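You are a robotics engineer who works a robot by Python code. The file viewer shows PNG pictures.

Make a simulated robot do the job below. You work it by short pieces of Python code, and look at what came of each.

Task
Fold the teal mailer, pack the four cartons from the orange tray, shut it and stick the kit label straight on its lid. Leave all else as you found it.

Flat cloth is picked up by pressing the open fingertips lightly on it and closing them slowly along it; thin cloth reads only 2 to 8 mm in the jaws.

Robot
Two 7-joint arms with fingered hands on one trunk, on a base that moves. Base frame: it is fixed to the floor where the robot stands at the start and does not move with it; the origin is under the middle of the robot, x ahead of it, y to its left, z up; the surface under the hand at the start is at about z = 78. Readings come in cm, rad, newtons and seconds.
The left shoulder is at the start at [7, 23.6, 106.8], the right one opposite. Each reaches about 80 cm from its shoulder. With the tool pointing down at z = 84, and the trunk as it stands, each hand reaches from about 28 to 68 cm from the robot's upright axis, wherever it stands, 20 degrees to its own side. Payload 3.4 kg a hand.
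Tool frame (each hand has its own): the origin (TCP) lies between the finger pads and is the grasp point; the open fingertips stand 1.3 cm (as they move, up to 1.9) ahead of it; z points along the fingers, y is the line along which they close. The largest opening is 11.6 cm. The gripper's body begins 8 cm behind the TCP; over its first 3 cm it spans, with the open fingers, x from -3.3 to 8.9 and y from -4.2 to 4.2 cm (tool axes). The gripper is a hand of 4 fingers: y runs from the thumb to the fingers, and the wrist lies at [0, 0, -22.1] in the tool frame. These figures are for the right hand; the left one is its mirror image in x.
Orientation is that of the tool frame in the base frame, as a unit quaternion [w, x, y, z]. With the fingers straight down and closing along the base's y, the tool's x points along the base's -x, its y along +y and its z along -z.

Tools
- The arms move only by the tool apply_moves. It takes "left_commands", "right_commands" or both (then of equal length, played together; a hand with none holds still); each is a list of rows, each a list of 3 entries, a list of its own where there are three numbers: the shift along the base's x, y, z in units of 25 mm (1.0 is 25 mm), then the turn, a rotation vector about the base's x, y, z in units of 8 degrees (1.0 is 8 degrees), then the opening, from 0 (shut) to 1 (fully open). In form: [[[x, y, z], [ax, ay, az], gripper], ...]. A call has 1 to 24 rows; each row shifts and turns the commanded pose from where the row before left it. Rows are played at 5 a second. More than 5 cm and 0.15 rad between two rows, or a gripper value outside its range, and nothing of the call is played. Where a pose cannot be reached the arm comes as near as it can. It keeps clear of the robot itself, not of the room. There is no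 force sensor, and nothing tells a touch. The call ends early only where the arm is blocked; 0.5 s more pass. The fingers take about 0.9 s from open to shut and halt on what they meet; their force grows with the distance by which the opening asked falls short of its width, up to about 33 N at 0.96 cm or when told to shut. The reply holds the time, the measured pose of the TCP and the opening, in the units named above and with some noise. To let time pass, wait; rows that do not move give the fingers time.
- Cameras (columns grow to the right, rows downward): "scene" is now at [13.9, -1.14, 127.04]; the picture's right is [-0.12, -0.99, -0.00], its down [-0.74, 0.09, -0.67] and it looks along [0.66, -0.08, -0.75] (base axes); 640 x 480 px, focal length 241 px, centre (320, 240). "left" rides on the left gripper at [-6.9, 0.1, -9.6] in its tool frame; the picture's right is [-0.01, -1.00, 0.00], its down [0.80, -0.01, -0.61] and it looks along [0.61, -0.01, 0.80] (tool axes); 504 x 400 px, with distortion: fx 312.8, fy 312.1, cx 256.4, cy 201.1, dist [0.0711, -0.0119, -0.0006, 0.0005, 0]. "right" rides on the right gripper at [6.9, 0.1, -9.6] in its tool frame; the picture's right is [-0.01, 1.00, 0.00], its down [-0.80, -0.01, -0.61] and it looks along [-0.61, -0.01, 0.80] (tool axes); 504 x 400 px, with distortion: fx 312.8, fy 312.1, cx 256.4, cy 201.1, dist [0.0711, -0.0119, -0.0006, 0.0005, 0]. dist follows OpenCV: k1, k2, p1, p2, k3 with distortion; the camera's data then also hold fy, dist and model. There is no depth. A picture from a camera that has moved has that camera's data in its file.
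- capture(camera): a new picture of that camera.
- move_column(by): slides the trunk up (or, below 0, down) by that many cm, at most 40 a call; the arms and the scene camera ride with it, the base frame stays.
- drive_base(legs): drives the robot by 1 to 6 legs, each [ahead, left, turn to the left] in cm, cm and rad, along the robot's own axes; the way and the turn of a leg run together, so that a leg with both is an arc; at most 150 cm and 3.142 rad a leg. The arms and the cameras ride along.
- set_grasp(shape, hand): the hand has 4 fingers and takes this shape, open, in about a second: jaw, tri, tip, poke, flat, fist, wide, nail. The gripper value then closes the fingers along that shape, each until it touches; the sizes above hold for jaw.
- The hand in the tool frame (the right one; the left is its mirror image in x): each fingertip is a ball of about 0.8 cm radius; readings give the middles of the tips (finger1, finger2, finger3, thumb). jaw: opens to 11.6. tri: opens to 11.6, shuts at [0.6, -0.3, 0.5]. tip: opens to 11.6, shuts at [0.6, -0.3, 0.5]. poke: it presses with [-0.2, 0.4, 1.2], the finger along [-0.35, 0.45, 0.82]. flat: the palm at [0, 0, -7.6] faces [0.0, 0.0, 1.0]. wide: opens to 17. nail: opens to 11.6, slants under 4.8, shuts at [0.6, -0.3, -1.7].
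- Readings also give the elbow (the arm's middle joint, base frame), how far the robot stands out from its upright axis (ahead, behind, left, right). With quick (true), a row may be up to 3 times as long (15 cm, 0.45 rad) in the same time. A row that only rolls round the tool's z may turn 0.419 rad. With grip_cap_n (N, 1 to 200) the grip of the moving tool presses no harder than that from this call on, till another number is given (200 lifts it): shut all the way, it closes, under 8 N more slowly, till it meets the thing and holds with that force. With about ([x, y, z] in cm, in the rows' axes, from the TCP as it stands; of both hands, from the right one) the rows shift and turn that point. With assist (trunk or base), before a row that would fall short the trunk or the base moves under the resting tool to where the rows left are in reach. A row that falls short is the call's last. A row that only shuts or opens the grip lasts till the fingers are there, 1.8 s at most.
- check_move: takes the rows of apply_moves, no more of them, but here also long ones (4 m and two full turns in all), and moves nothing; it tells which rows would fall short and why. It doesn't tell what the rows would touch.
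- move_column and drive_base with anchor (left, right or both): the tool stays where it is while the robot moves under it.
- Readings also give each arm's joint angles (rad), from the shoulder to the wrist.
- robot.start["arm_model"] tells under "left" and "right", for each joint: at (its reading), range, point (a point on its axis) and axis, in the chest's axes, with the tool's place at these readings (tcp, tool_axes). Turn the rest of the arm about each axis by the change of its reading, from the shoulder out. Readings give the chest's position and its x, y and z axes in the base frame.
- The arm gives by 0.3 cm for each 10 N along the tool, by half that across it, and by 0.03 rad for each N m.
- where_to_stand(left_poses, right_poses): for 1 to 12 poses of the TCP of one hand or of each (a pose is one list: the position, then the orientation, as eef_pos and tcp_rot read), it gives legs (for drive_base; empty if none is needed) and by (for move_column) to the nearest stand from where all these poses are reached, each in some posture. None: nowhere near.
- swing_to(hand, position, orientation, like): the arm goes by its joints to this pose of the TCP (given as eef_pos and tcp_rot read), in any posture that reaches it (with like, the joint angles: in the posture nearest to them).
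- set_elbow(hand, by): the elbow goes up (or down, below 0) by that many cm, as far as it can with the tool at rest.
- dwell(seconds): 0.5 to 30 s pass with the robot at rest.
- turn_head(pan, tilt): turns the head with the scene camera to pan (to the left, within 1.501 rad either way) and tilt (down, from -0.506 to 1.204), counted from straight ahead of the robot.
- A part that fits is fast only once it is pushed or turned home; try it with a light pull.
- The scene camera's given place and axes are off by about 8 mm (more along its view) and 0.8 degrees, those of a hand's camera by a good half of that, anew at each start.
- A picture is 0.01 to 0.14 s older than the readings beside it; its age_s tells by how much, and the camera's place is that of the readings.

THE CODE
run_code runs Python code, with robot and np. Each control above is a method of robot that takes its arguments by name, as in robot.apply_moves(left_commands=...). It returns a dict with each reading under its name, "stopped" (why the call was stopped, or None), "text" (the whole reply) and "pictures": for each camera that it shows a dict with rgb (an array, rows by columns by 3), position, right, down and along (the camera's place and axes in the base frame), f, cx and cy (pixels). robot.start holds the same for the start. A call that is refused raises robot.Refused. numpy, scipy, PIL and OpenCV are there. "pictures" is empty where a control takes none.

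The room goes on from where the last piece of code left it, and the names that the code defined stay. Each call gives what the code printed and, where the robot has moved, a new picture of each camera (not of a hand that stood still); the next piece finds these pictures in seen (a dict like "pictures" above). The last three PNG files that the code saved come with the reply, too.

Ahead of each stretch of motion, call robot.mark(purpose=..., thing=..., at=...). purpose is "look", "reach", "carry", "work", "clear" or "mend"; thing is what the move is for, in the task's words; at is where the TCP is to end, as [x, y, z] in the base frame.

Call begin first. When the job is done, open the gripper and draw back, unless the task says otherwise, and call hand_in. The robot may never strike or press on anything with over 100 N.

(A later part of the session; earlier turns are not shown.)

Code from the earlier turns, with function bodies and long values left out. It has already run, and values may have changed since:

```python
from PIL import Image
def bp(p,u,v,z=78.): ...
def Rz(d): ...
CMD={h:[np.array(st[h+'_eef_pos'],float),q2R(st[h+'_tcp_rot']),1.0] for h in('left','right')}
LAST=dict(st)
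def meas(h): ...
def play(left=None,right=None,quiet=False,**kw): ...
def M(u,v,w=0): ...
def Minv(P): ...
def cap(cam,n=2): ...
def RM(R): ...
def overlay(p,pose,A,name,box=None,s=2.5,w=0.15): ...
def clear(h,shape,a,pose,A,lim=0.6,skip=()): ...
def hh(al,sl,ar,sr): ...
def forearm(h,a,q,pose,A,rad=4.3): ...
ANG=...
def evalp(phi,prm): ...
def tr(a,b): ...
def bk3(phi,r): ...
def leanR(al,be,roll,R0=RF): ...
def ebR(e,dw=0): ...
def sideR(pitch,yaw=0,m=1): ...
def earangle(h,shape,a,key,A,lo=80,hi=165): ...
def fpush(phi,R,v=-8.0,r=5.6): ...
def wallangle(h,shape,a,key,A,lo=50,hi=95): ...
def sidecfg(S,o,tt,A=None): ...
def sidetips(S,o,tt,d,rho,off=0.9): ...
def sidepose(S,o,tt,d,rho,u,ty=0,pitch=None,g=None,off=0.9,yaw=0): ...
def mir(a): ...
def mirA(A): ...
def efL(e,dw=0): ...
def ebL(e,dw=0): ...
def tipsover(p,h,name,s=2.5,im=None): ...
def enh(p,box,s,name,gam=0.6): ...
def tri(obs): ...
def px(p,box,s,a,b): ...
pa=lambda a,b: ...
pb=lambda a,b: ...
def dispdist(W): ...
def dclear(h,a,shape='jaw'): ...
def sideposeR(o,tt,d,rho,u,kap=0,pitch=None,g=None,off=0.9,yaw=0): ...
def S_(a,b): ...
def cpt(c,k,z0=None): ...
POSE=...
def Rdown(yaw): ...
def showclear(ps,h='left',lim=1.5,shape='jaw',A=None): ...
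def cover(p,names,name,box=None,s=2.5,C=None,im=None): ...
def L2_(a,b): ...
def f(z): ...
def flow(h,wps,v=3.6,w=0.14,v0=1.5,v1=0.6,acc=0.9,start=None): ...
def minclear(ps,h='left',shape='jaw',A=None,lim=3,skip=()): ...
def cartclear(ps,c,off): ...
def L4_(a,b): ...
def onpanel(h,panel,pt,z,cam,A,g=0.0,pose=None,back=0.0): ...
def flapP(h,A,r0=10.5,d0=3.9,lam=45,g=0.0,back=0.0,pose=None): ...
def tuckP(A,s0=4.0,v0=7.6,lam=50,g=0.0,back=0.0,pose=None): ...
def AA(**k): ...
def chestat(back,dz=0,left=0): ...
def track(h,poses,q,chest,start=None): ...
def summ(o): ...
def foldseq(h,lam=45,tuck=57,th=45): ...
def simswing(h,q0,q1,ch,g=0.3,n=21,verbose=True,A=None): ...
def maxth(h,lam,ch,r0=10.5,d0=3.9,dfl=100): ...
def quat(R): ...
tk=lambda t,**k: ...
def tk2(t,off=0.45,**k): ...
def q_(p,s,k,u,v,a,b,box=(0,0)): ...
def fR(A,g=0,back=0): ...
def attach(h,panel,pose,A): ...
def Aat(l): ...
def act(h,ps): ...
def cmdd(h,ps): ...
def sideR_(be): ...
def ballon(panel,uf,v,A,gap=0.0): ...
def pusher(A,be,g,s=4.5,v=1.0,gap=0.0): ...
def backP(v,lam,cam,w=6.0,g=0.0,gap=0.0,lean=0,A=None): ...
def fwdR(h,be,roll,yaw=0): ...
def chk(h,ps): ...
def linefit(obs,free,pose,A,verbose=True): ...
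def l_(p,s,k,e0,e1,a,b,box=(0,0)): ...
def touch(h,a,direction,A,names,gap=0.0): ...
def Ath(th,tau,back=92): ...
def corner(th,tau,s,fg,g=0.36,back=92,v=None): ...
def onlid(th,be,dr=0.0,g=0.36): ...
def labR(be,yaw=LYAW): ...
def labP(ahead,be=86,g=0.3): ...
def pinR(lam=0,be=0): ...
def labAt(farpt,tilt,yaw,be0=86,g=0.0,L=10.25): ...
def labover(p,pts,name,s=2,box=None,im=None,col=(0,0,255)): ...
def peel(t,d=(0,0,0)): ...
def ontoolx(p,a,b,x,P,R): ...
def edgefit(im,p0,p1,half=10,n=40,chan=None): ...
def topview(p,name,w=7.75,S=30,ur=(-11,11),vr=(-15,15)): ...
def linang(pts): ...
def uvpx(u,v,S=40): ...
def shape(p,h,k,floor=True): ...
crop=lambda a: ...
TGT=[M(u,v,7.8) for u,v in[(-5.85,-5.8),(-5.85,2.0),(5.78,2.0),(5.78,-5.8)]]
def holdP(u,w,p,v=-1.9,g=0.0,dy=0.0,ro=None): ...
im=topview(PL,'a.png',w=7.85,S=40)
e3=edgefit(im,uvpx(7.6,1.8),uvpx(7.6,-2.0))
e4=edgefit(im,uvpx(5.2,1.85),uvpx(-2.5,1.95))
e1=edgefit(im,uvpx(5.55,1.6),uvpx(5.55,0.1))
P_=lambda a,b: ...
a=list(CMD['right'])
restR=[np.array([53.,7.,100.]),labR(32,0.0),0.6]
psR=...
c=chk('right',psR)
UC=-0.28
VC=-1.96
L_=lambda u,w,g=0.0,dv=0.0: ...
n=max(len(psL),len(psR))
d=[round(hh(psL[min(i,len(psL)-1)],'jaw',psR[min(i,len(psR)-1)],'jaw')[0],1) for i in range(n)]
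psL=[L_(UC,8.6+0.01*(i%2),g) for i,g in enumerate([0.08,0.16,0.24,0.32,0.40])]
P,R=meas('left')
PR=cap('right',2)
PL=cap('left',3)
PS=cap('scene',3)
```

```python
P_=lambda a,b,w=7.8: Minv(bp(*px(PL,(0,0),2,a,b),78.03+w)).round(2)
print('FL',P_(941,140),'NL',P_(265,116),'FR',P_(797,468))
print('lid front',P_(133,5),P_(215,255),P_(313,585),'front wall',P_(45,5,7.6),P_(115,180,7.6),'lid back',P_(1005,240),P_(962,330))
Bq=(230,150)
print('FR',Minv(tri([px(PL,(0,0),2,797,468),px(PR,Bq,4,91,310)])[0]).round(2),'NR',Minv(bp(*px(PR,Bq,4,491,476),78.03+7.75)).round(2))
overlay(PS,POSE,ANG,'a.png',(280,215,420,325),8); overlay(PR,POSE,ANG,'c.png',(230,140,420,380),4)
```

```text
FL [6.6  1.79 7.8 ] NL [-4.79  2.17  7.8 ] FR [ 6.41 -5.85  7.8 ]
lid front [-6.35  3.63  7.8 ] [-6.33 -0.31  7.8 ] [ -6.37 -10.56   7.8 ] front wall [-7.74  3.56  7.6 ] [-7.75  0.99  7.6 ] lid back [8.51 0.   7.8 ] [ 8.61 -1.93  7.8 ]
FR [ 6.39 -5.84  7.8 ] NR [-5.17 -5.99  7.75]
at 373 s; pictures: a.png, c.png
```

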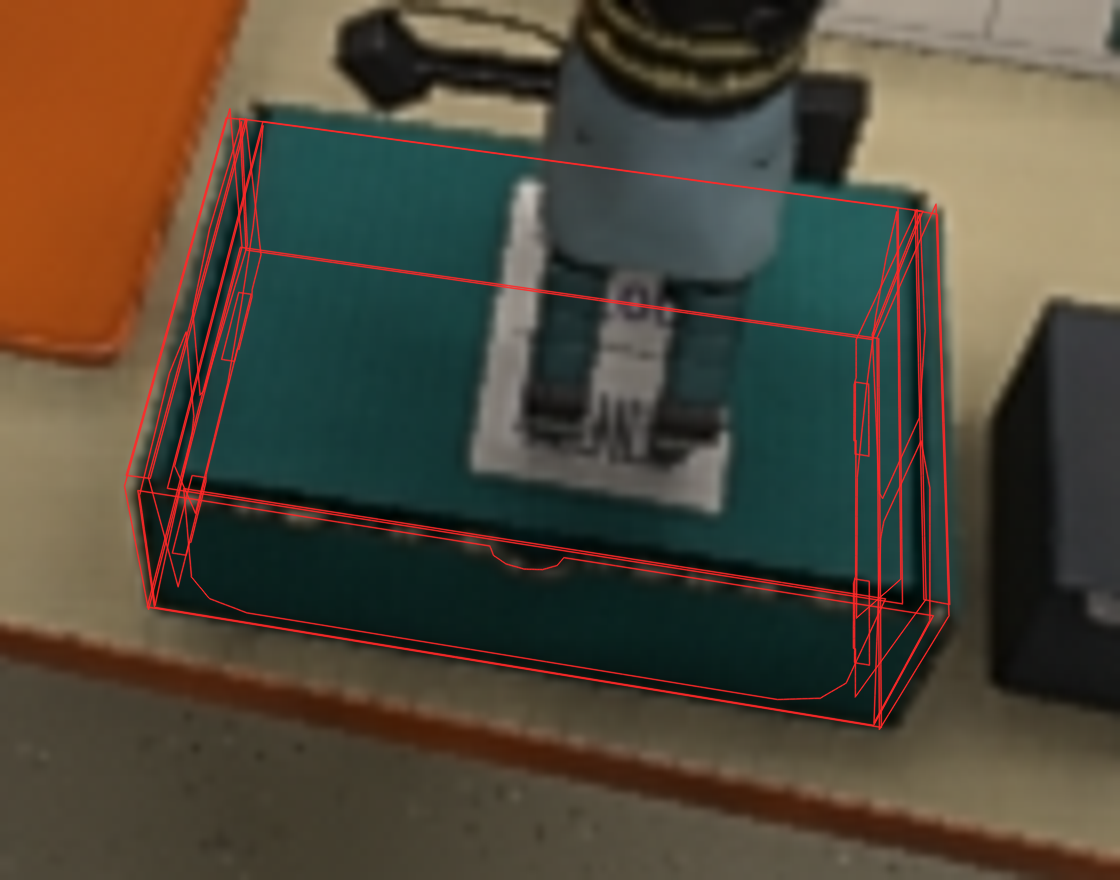

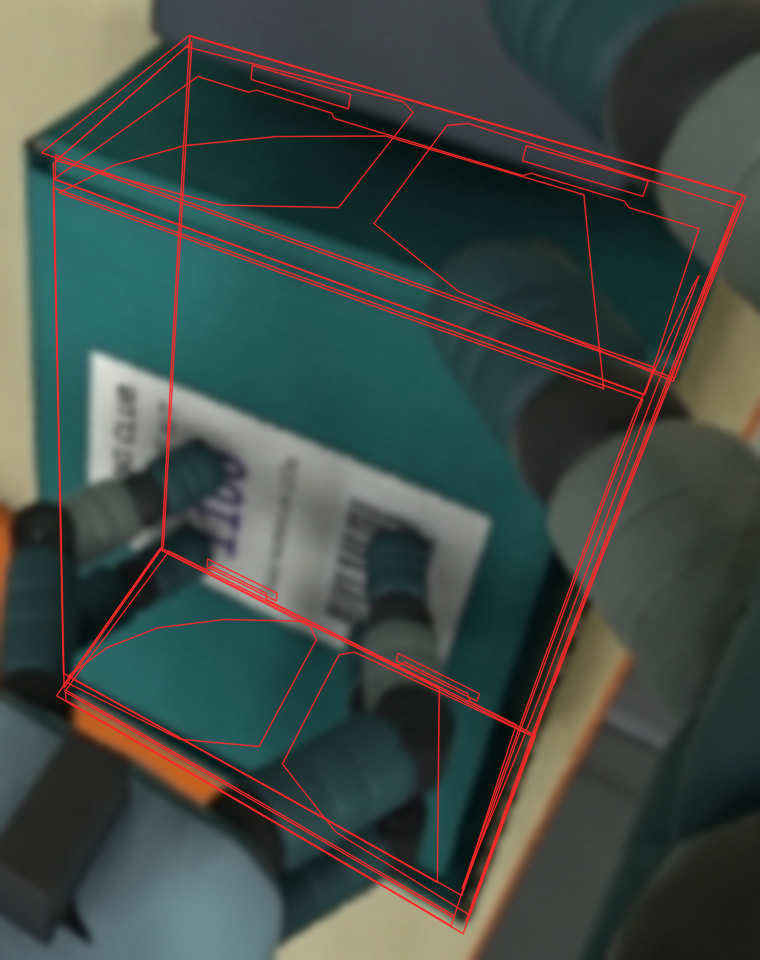

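```python
psL=[L_(UC-d,8.6,0.40) for d in(0.35,0.75,1.1,1.3)]
robot.mark(purpose='mend',thing='lid of the teal mailer',at=psL[-1][0].tolist())
play(left=psL); print(LAST['left_fingertips'])
P,R=meas('left'); print([Minv(P+R@np.array(t)).round(2).tolist() for t in LAST['left_fingertips']])
PR=cap('right',2); PL=cap('left',3); PS=cap('scene',3)
labover(PL,TGT,'b.png'); overlay(PS,POSE,ANG,'a.png',(280,215,420,325),8); enh(PR,(230,150,410,380),4,'c.png',0.8)
```

```text
t 374.0
left pos [54.56 28.02 87.1 ] err [ 0.18 -0.1   0.47] rot err deg [ 0.2 -1.1 -0.2] w 5.37 q [1.899, 0.054, -2.243, 1.417, -1.1, 1.018, 1.171] elb [41.74, 51.57, 123.92]
[[-1.89, 3.09, 0.43], [1.9, 3.13, 0.48], [1.86, -2.9, 0.41], [-1.91, -3.93, 0.51]]
[[-4.48, -0.15, 8.59], [-4.53, -3.94, 8.52], [1.5, -3.93, 8.7], [2.54, -0.16, 8.64]]
at 374 s; pictures: scene, left, b.png, a.png, c.png
```

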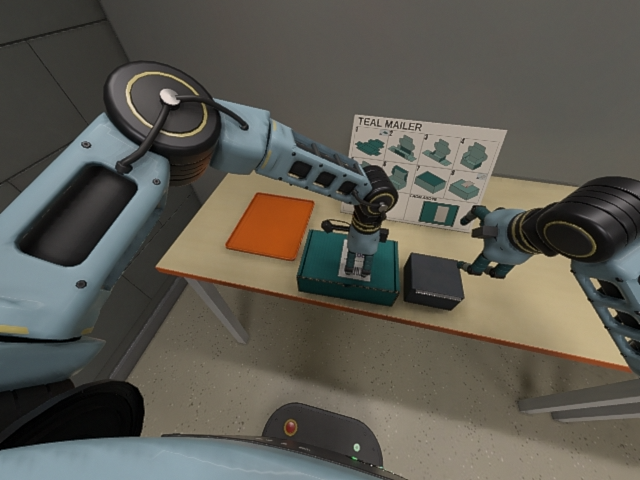

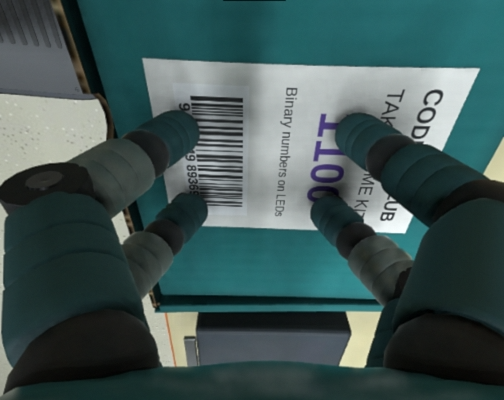

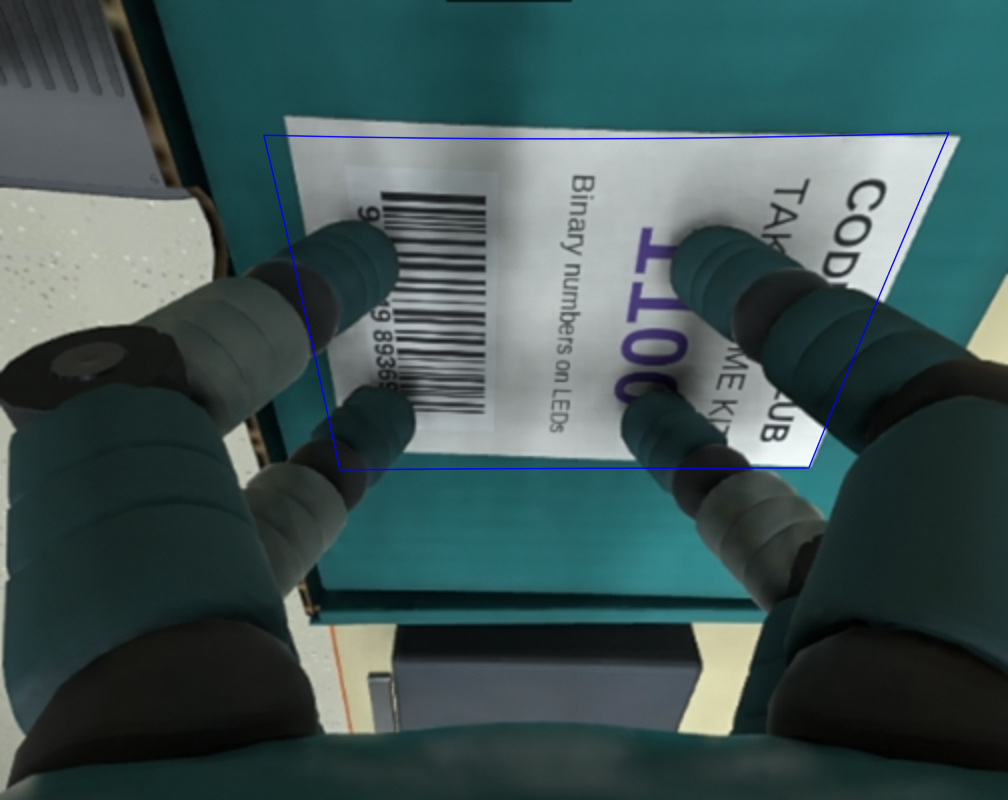

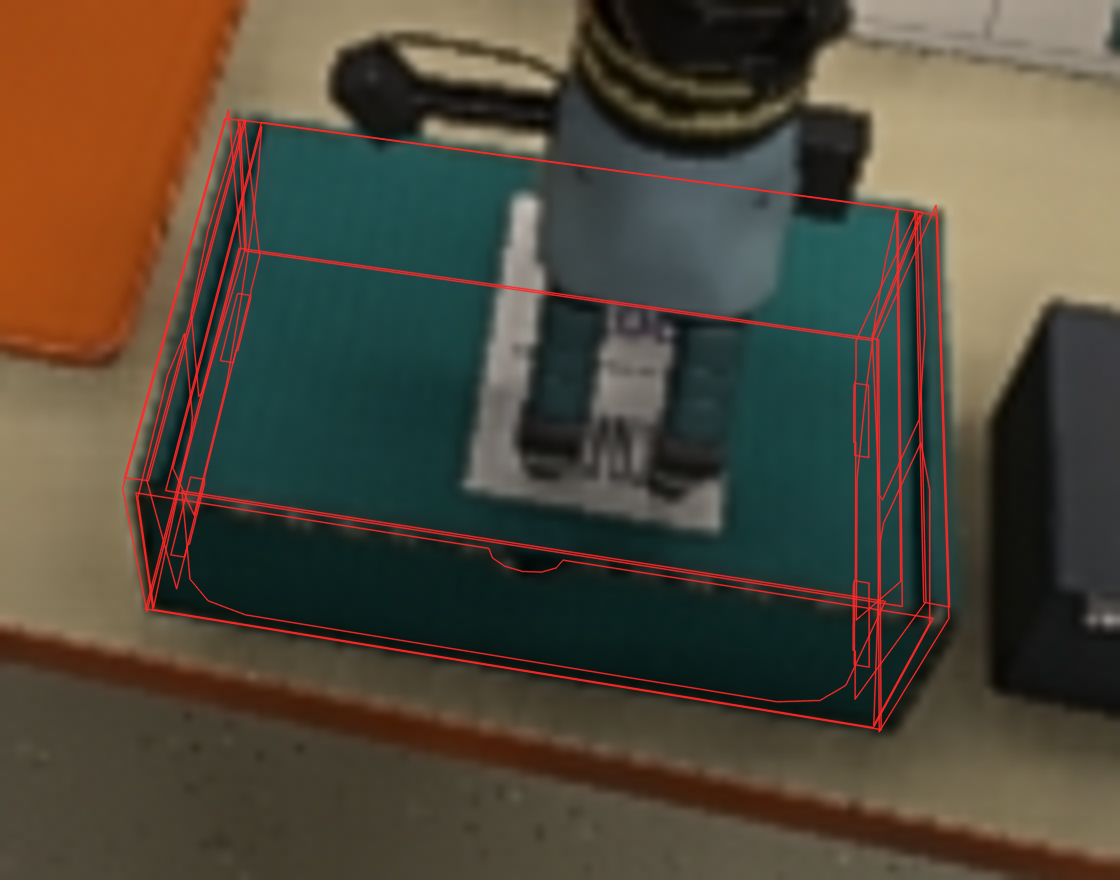

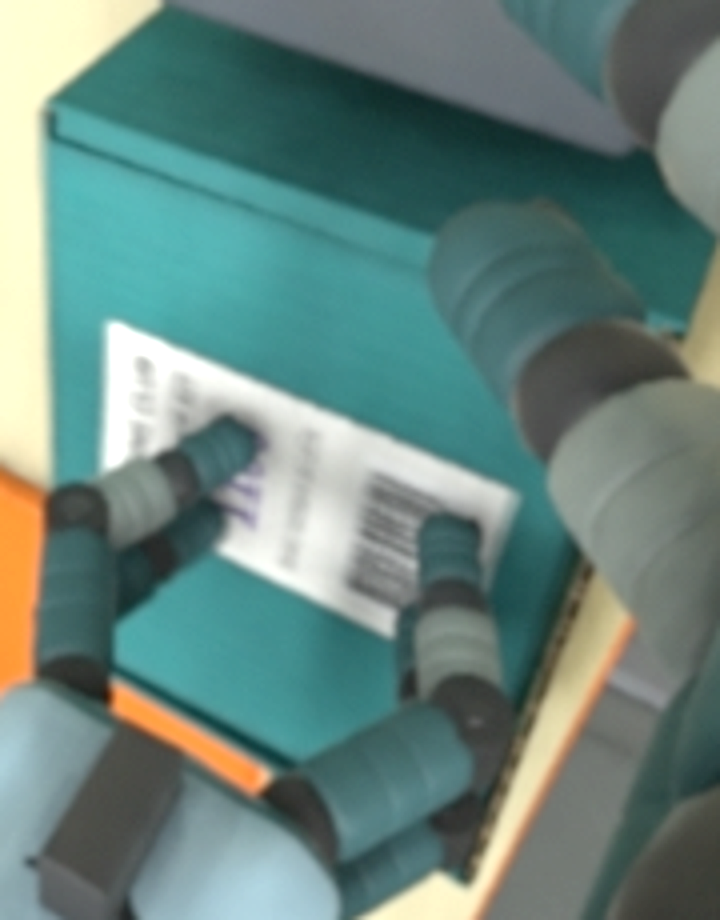

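```python
psL=[L_(UC-d,8.6,0.40) for d in(1.55,1.75,1.75)]+[L_(UC-1.6,9.1,0.40),L_(UC-1.4,9.8,0.40),L_(UC-0.8,10.3,0.25,0.5),L_(UC,10.2,0.05,1.1)]
play(left=psL); print(LAST['left_fingertips'])
PR=cap('right',2); PL=cap('left',3); PS=cap('scene',3)
labover(PL,TGT,'b.png'); overlay(PS,POSE,ANG,'a.png',(280,215,420,325),8); enh(PR,(230,150,410,380),4,'c.png',0.8)
```

```text
t 376.4
left pos [55.54 29.12 88.22] err [-0.16 -0.08 -0.01] rot err deg [-0.1  0.1 -0.2] w 0.81 q [1.902, 0.093, -2.224, 1.393, -1.072, 1.065, 1.108] elb [41.55, 52.66, 124.0]
[[-1.92, 1.28, 0.48], [1.84, 1.27, 0.41], [1.83, -1.25, 0.52], [-1.9, -0.99, 0.38]]
at 376 s; pictures: scene, left, b.png, a.png, c.png
```

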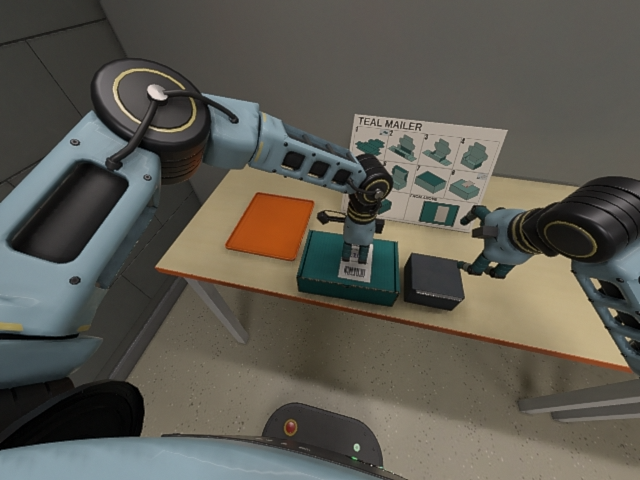

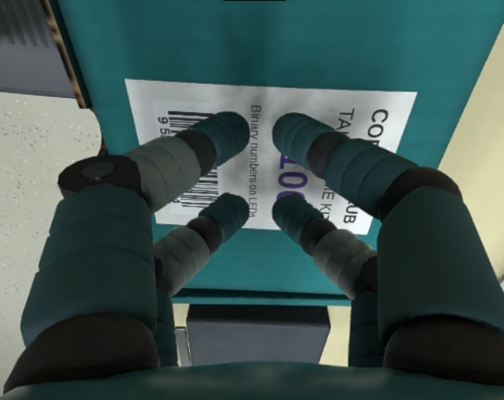

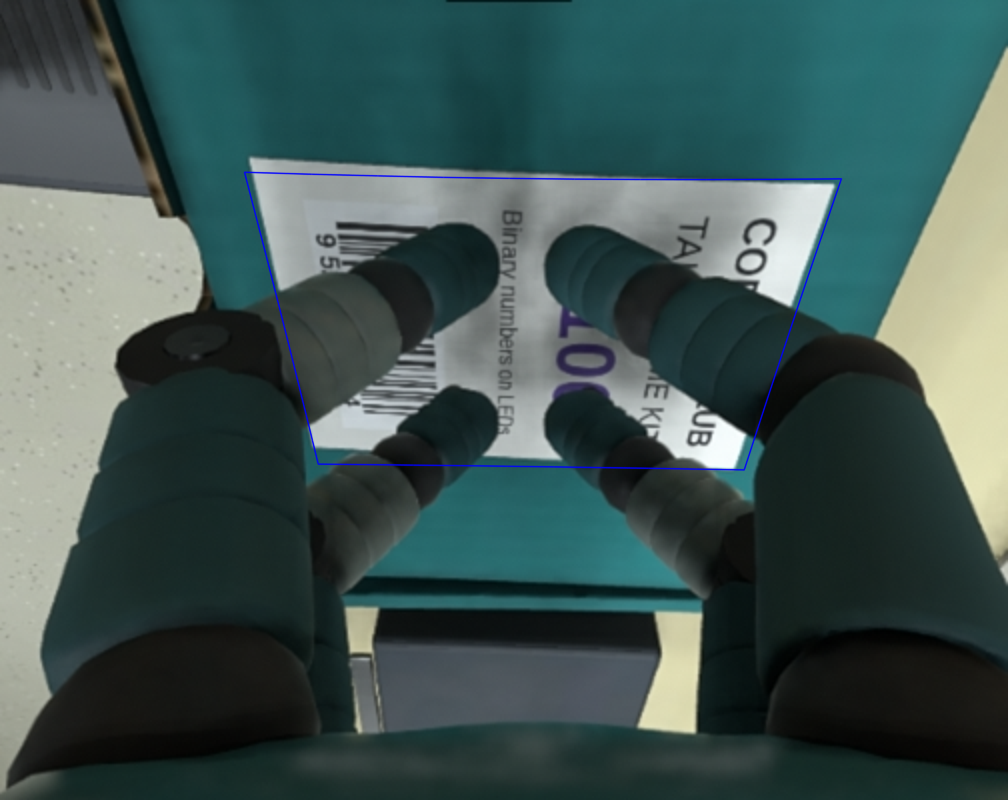

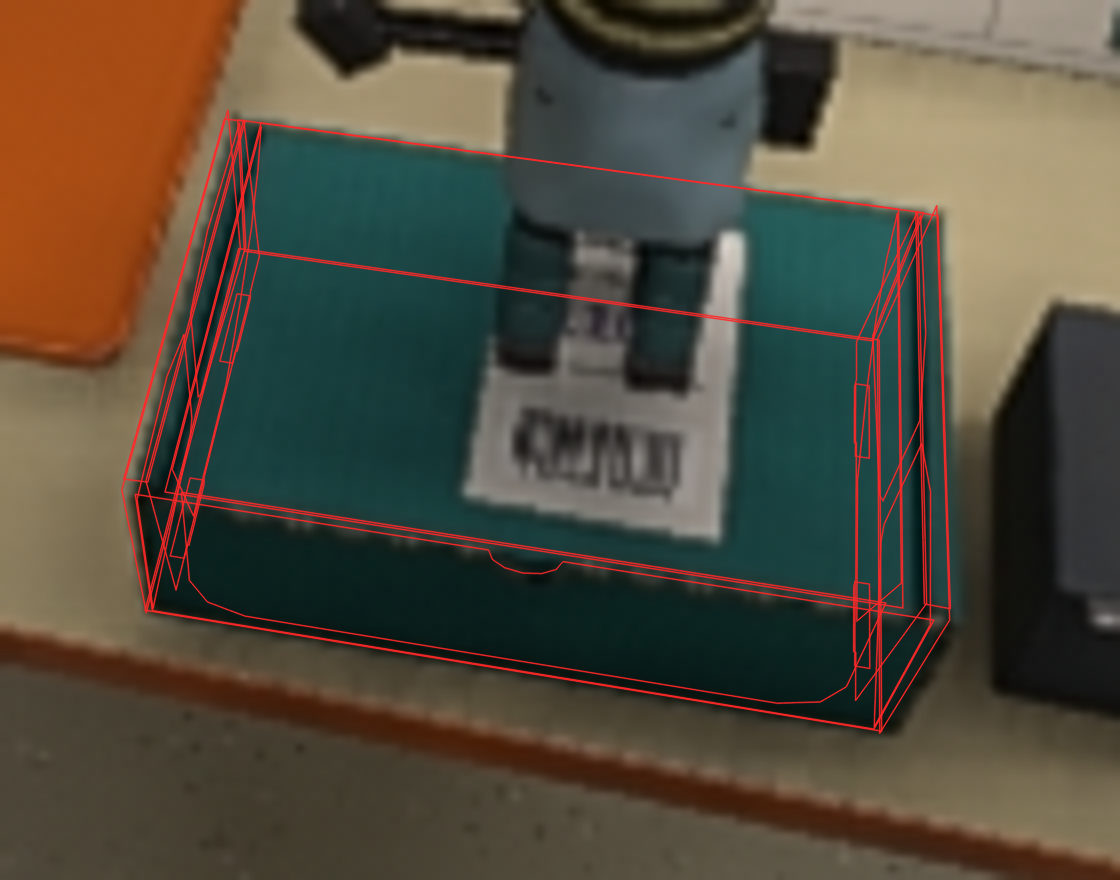

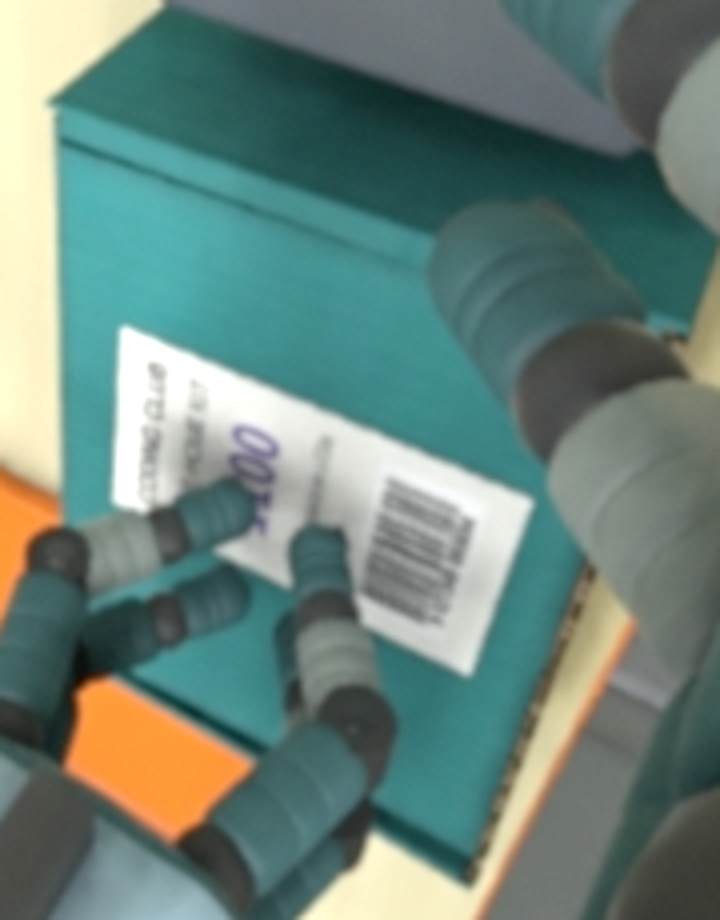

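```python
P_=lambda a,b,w=7.8: Minv(bp(*px(PL,(0,0),2,a,b),78.03+w)).round(2)
print('FL',P_(836,183),'NL',P_(250,157),'FR',P_(735,470))
UC=-0.1; VC=-1.85
D_=lambda w,g,dv:[M(UC,VC+dv,w),pinR(0,1.2),g]
def dabs(seq,g0,dv0,lifted=True):
    ps=[]
    for g,dv in seq:
        if not lifted: ps+=[D_(9.5,g0,dv0),D_(9.95,g,(dv0+dv)/2)]
        ps+=[D_(9.75,g,dv),D_(9.05,g,dv),D_(8.55,g,dv),D_(8.5,g,dv)]; g0,dv0,lifted=g,dv,False
    return ps
psL=dabs([(0.0,1.2),(0.0,-1.2),(0.14,-1.2),(0.14,1.2)],0.05,1.1); print(len(psL),chk('left',psL))
robot.mark(purpose='work',thing='kit label',at=psL[-1][0].tolist())
play(left=psL); print(LAST['left_fingertips'])
P,R=meas('left'); print([Minv(P+R@np.array(t)).round(2).tolist() for t in LAST['left_fingertips']])
PR=cap('right',2); PL=cap('left',3)
labover(PL,TGT,'b.png'); enh(PR,(230,150,410,380),4,'c.png',0.8)
```

```text
FL [5.72 1.91 7.8 ] NL [-5.66  2.28  7.8 ] FR [ 5.55 -5.83  7.8 ]
22 every row is in reach
t 381.4
left pos [55.83 29.44 87.13] err [-0.06  0.04  0.6 ] rot err deg [ 0.1 -0.5 -0.2] w 1.73 q [1.894, 0.089, -2.244, 1.407, -1.115, 1.021, 1.136] elb [41.67, 52.74, 123.84]
[[-1.9, 1.58, 0.41], [1.93, 1.61, 0.41], [1.88, -1.61, 0.4], [-1.86, -1.5, 0.46]]
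[[-1.72, 1.29, 8.65], [-1.76, -2.54, 8.64], [1.46, -2.5, 8.74], [1.36, 1.24, 8.69]]
at 381 s; pictures: scene, left, b.png, c.png
```

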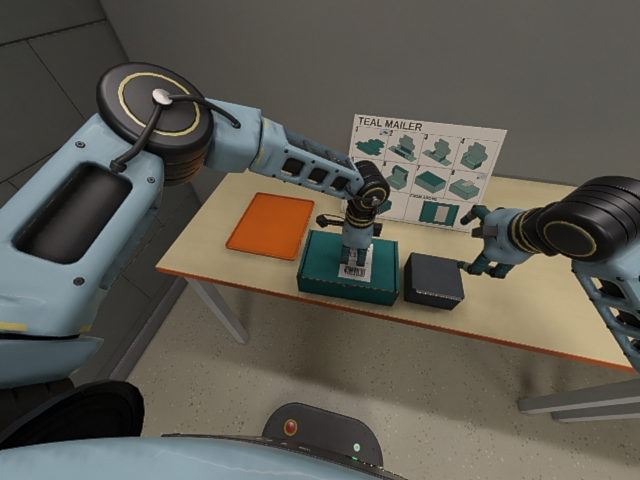

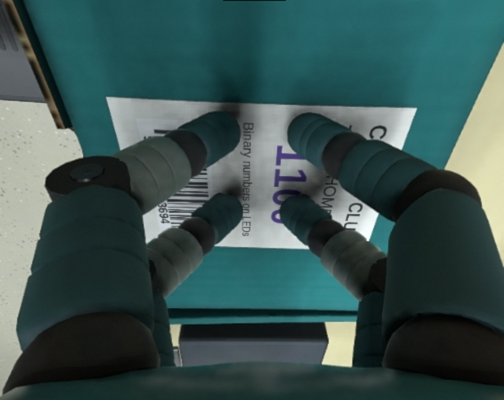

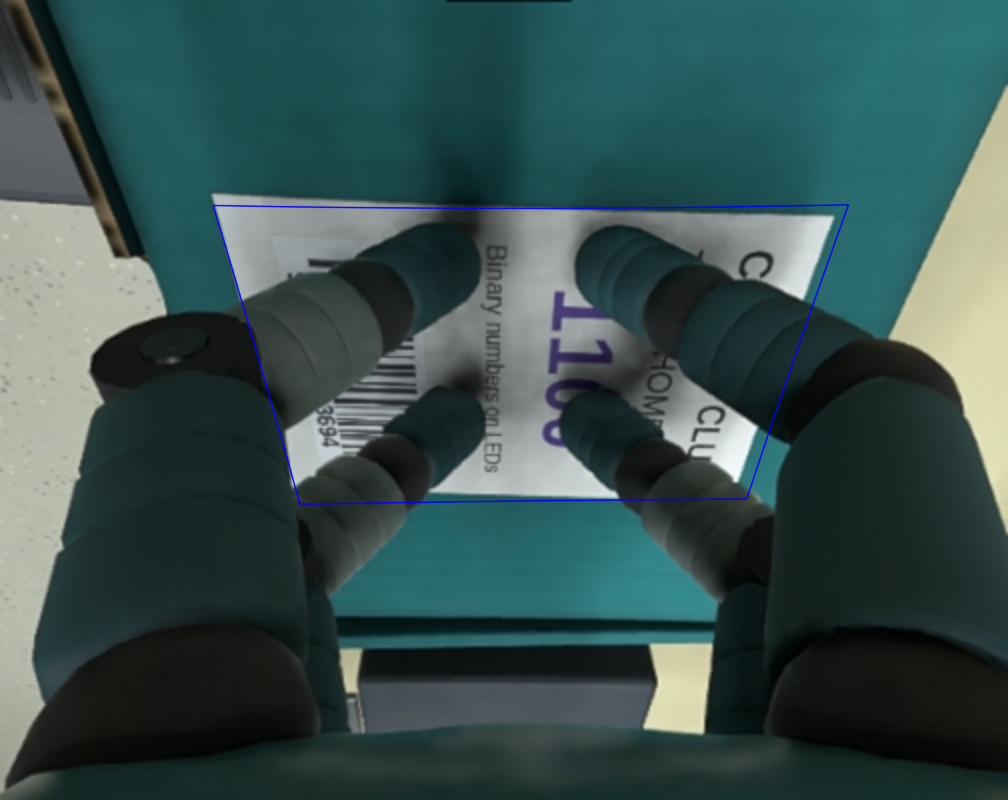

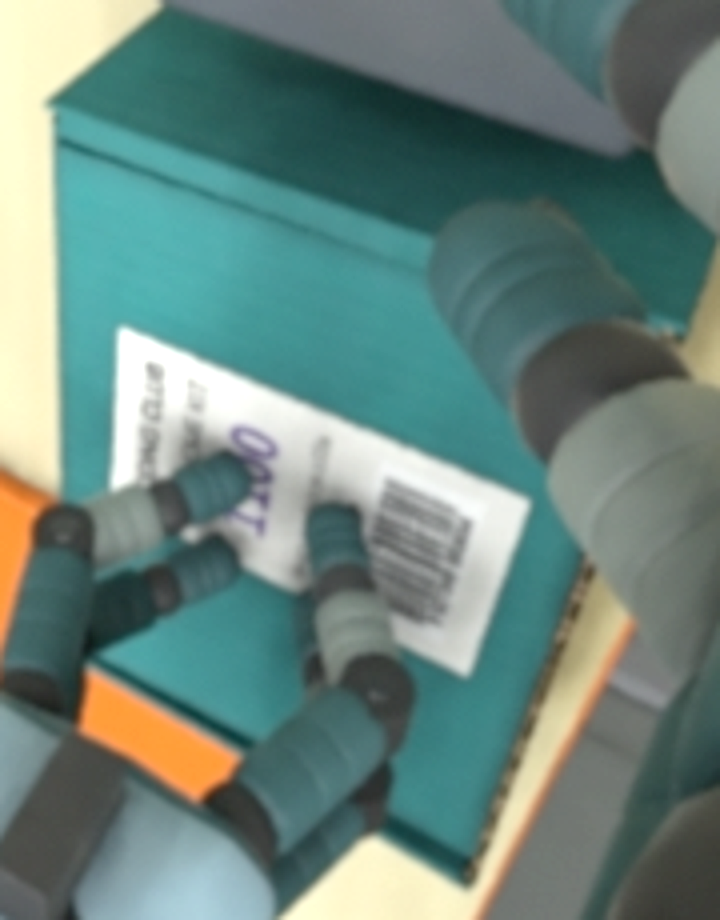

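```python
UC=-0.15
psL=dabs([(0.435,1.2),(0.435,0.0),(0.435,-1.2),(0.72,-1.2)],0.14,1.2,False); print(len(psL),chk('left',psL))
robot.mark(purpose='work',thing='kit label',at=psL[-1][0].tolist())
play(left=psL); print(LAST['left_fingertips'])
P,R=meas('left'); print([Minv(P+R@np.array(t)).round(2).tolist() for t in LAST['left_fingertips']])
PR=cap('right',2); PL=cap('left',3)
labover(PL,TGT,'b.png'); enh(PR,(230,150,410,380),4,'c.png',0.8)
```

```text
24 every row is in reach
t 386.6
left pos [55.89 26.94 87.03] err [ 0.1  -0.06  0.5 ] rot err deg [ 0.2 -0.4 -0.2] w 8.39 q [1.857, 0.021, -2.217, 1.323, -1.11, 1.052, 1.145] elb [41.77, 50.83, 122.95]
[[-1.88, 5.02, 0.42], [1.88, 5.06, 0.54], [1.85, -5.0, 0.48], [-1.96, -4.94, 0.5]]
[[-5.05, -1.21, 8.44], [-5.1, -4.97, 8.31], [4.95, -4.98, 8.66], [4.91, -1.17, 8.65]]
at 387 s; pictures: scene, left, b.png, c.png
```

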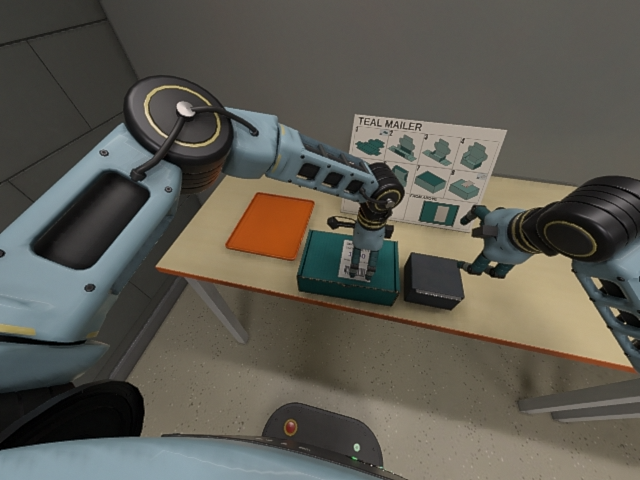

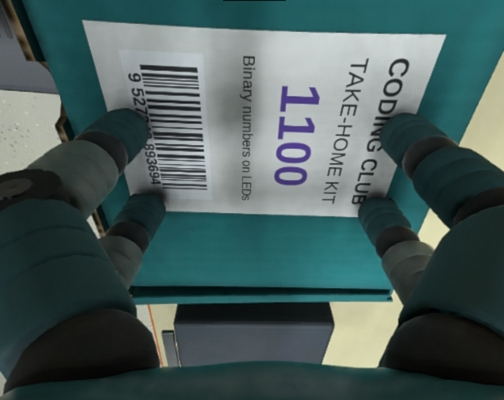

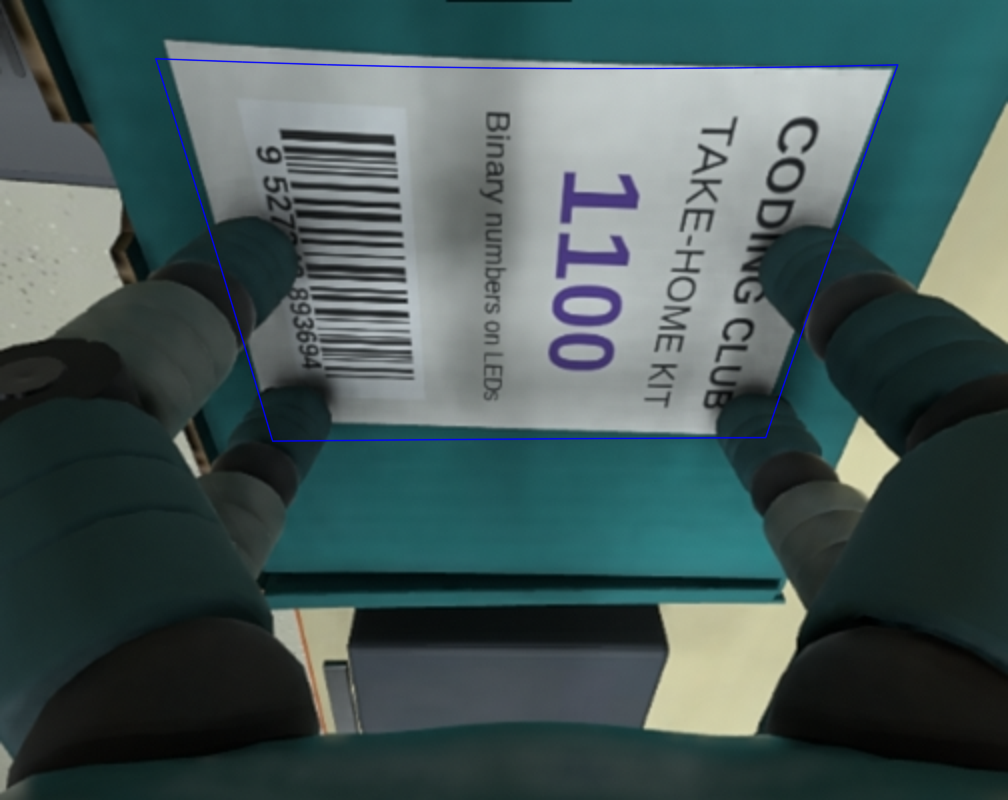

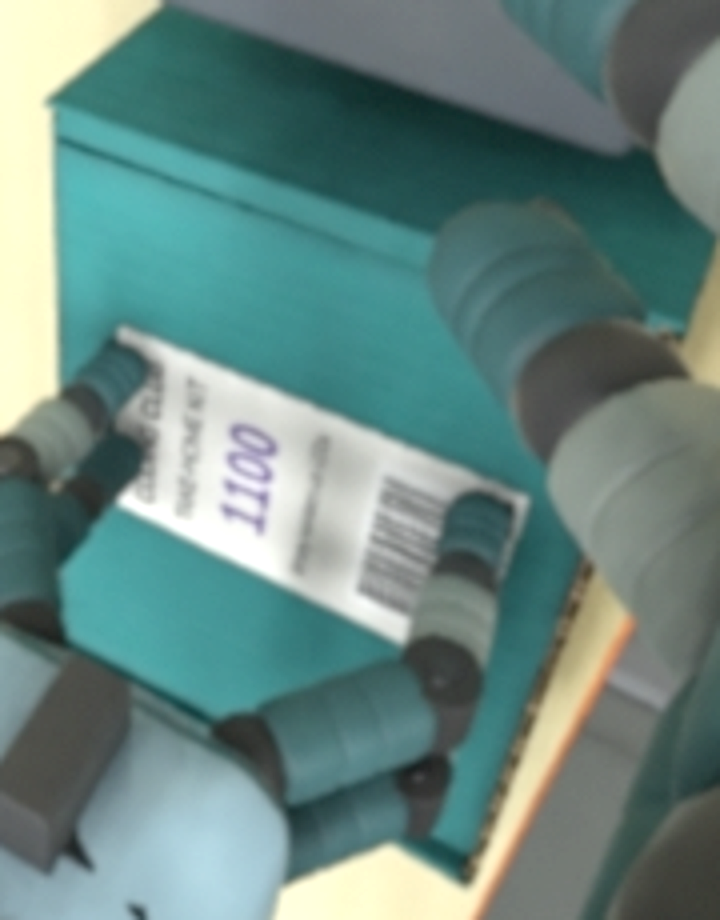

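```python
psL=dabs([(0.72,0.0),(0.72,1.2)],0.72,-1.2,False)+[D_(8.5,0.72,1.2),D_(8.95,0.72,1.2)]
robot.mark(purpose='work',thing='kit label',at=D_(8.95,0.72,0.2)[0].tolist())
play(left=psL); PRa=cap('right',6); PLa=cap('left',3)
play(left=[D_(8.95,0.72,dv) for dv in(0.9,0.55,0.2)]); PRb=cap('right',6); PLb=cap('left',3)
P,R=meas('left'); print([Minv(P+R@np.array(t)).round(2).tolist() for t in LAST['left_fingertips']])
enh(PRa,(230,150,410,380),4,'a.png',0.8); enh(PRb,(230,150,410,380),4,'c.png',0.8)
ia=topview(PLa,'t1.png',w=7.8,S=30); ib=topview(PLb,'t2.png',w=7.8,S=30)
import os; os.remove('t1.png'); os.remove('t2.png')
Image.fromarray(np.hstack([ia[:,300:],ib[:,300:]])).save('b.png')
```

```text
t 389.8
left pos [55.86 29.44 87.04] err [0.02 0.04 0.06] rot err deg [ 0.1 -0.3 -0.2] w 8.44 q [1.883, 0.101, -2.229, 1.41, -1.133, 1.031, 1.143] elb [41.42, 52.82, 123.31]
t 390.8
left pos [55.71 28.52 87.17] err [-0.11  0.12  0.19] rot err deg [ 0.  -0.3 -0. ] w 8.52 q [1.873, 0.073, -2.218, 1.382, -1.126, 1.044, 1.147] elb [41.7, 52.44, 123.2]
[[-5.27, 0.35, 8.59], [-5.24, -3.48, 8.58], [4.69, -3.41, 8.8], [4.69, 0.42, 8.77]]
at 391 s; pictures: scene, left, a.png, c.png, b.png
```

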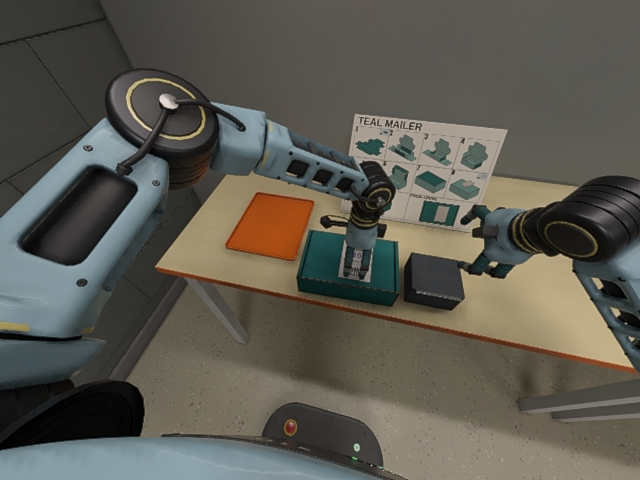

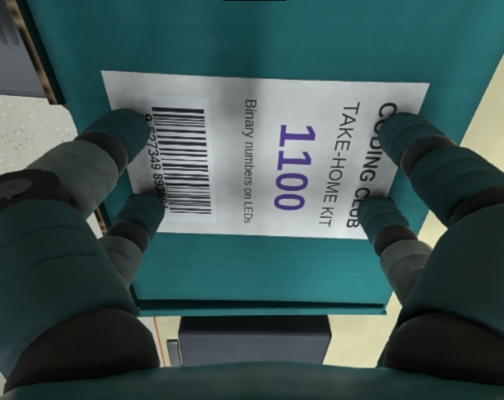

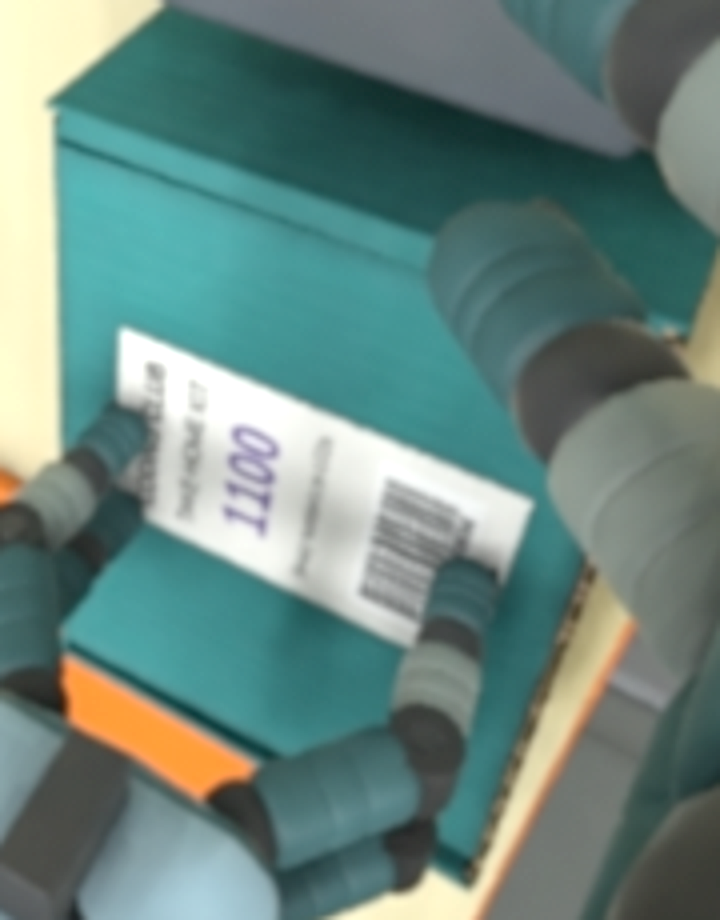

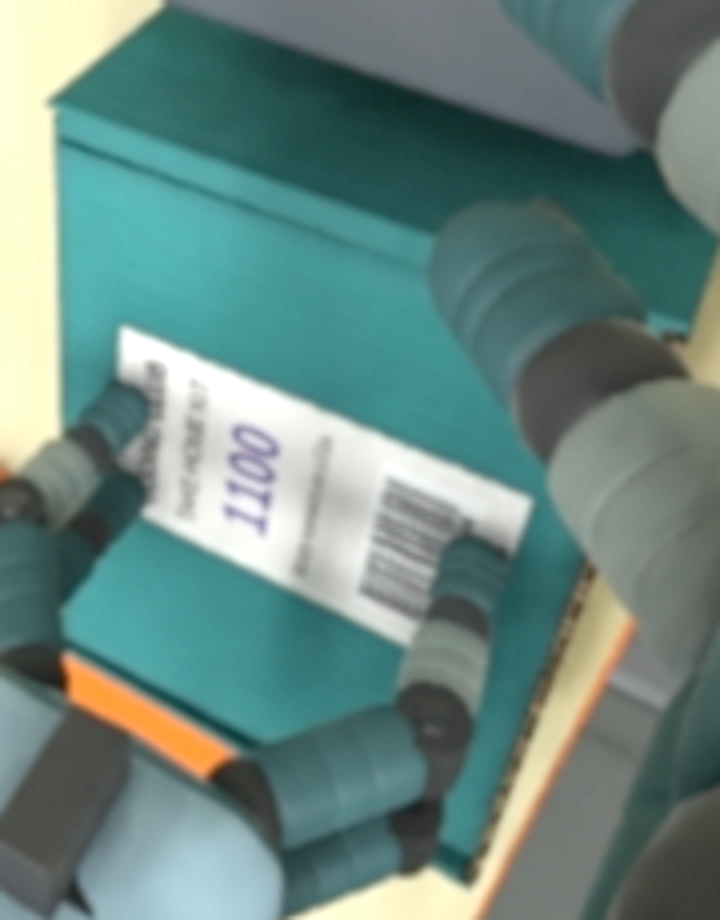

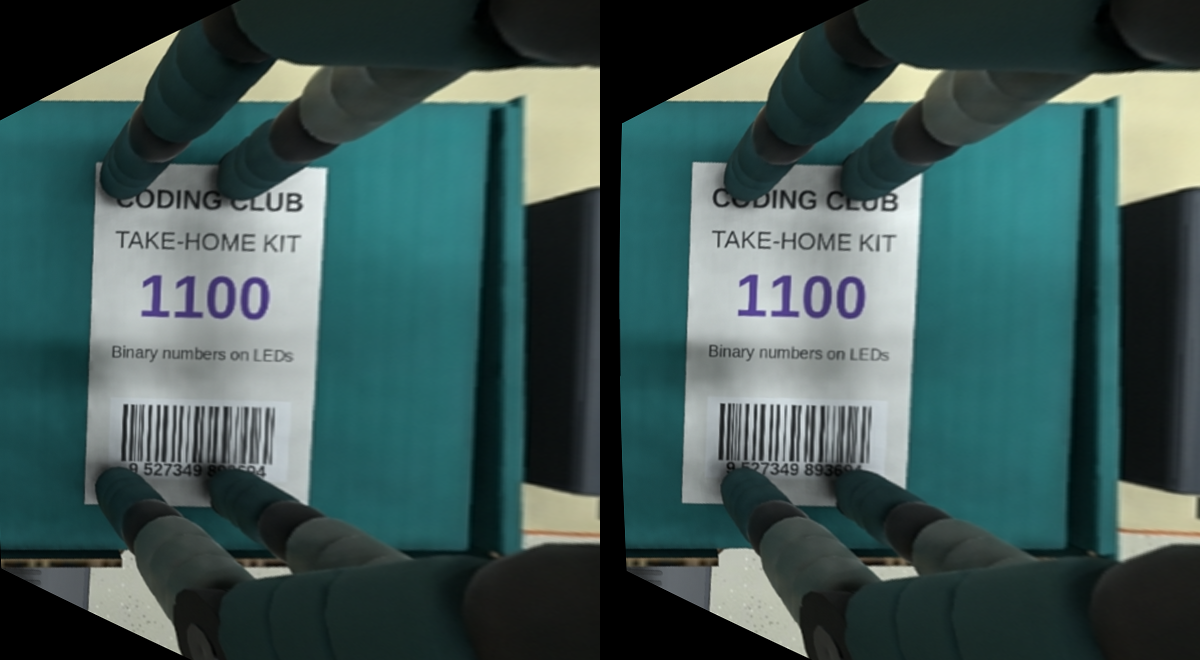

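```python
a=list(CMD['left'])
restL=[np.array([53.5,39.,101.]),pinR(0,8),1.0]
psL=flow('left',[(a[0]+[0,0,2.5],None,0.72),(a[0]+[-0.6,3.0,8.0],None,0.9),restL],v=3.4,v0=1.0,v1=0.8)
c=chk('left',psL); print(len(psL),c); assert c.startswith('every')
robot.mark(purpose='clear',thing='kit label',at=restL[0].tolist())
play(left=psL)
PS=cap('scene',5); PR=cap('right',4); PL=cap('left',4)
overlay(PL,POSE,ANG,'b.png',None,2); enh(PS,(200,170,480,330),4.5,'a.png',0.8); enh(PR,(230,150,410,380),4,'c.png',0.8)
```

```text
8 every row is in reach
t 392.9
left pos [ 53.36  38.94 101.09] err [-0.14 -0.06  0.09] rot err deg [-0.2 -0.1 -0.3] w 11.39 q [2.309, 0.513, -2.213, 1.883, -1.143, 1.147, 1.157] elb [35.42, 64.45, 132.21]
at 393 s; pictures: scene, left, b.png, a.png, c.png
```

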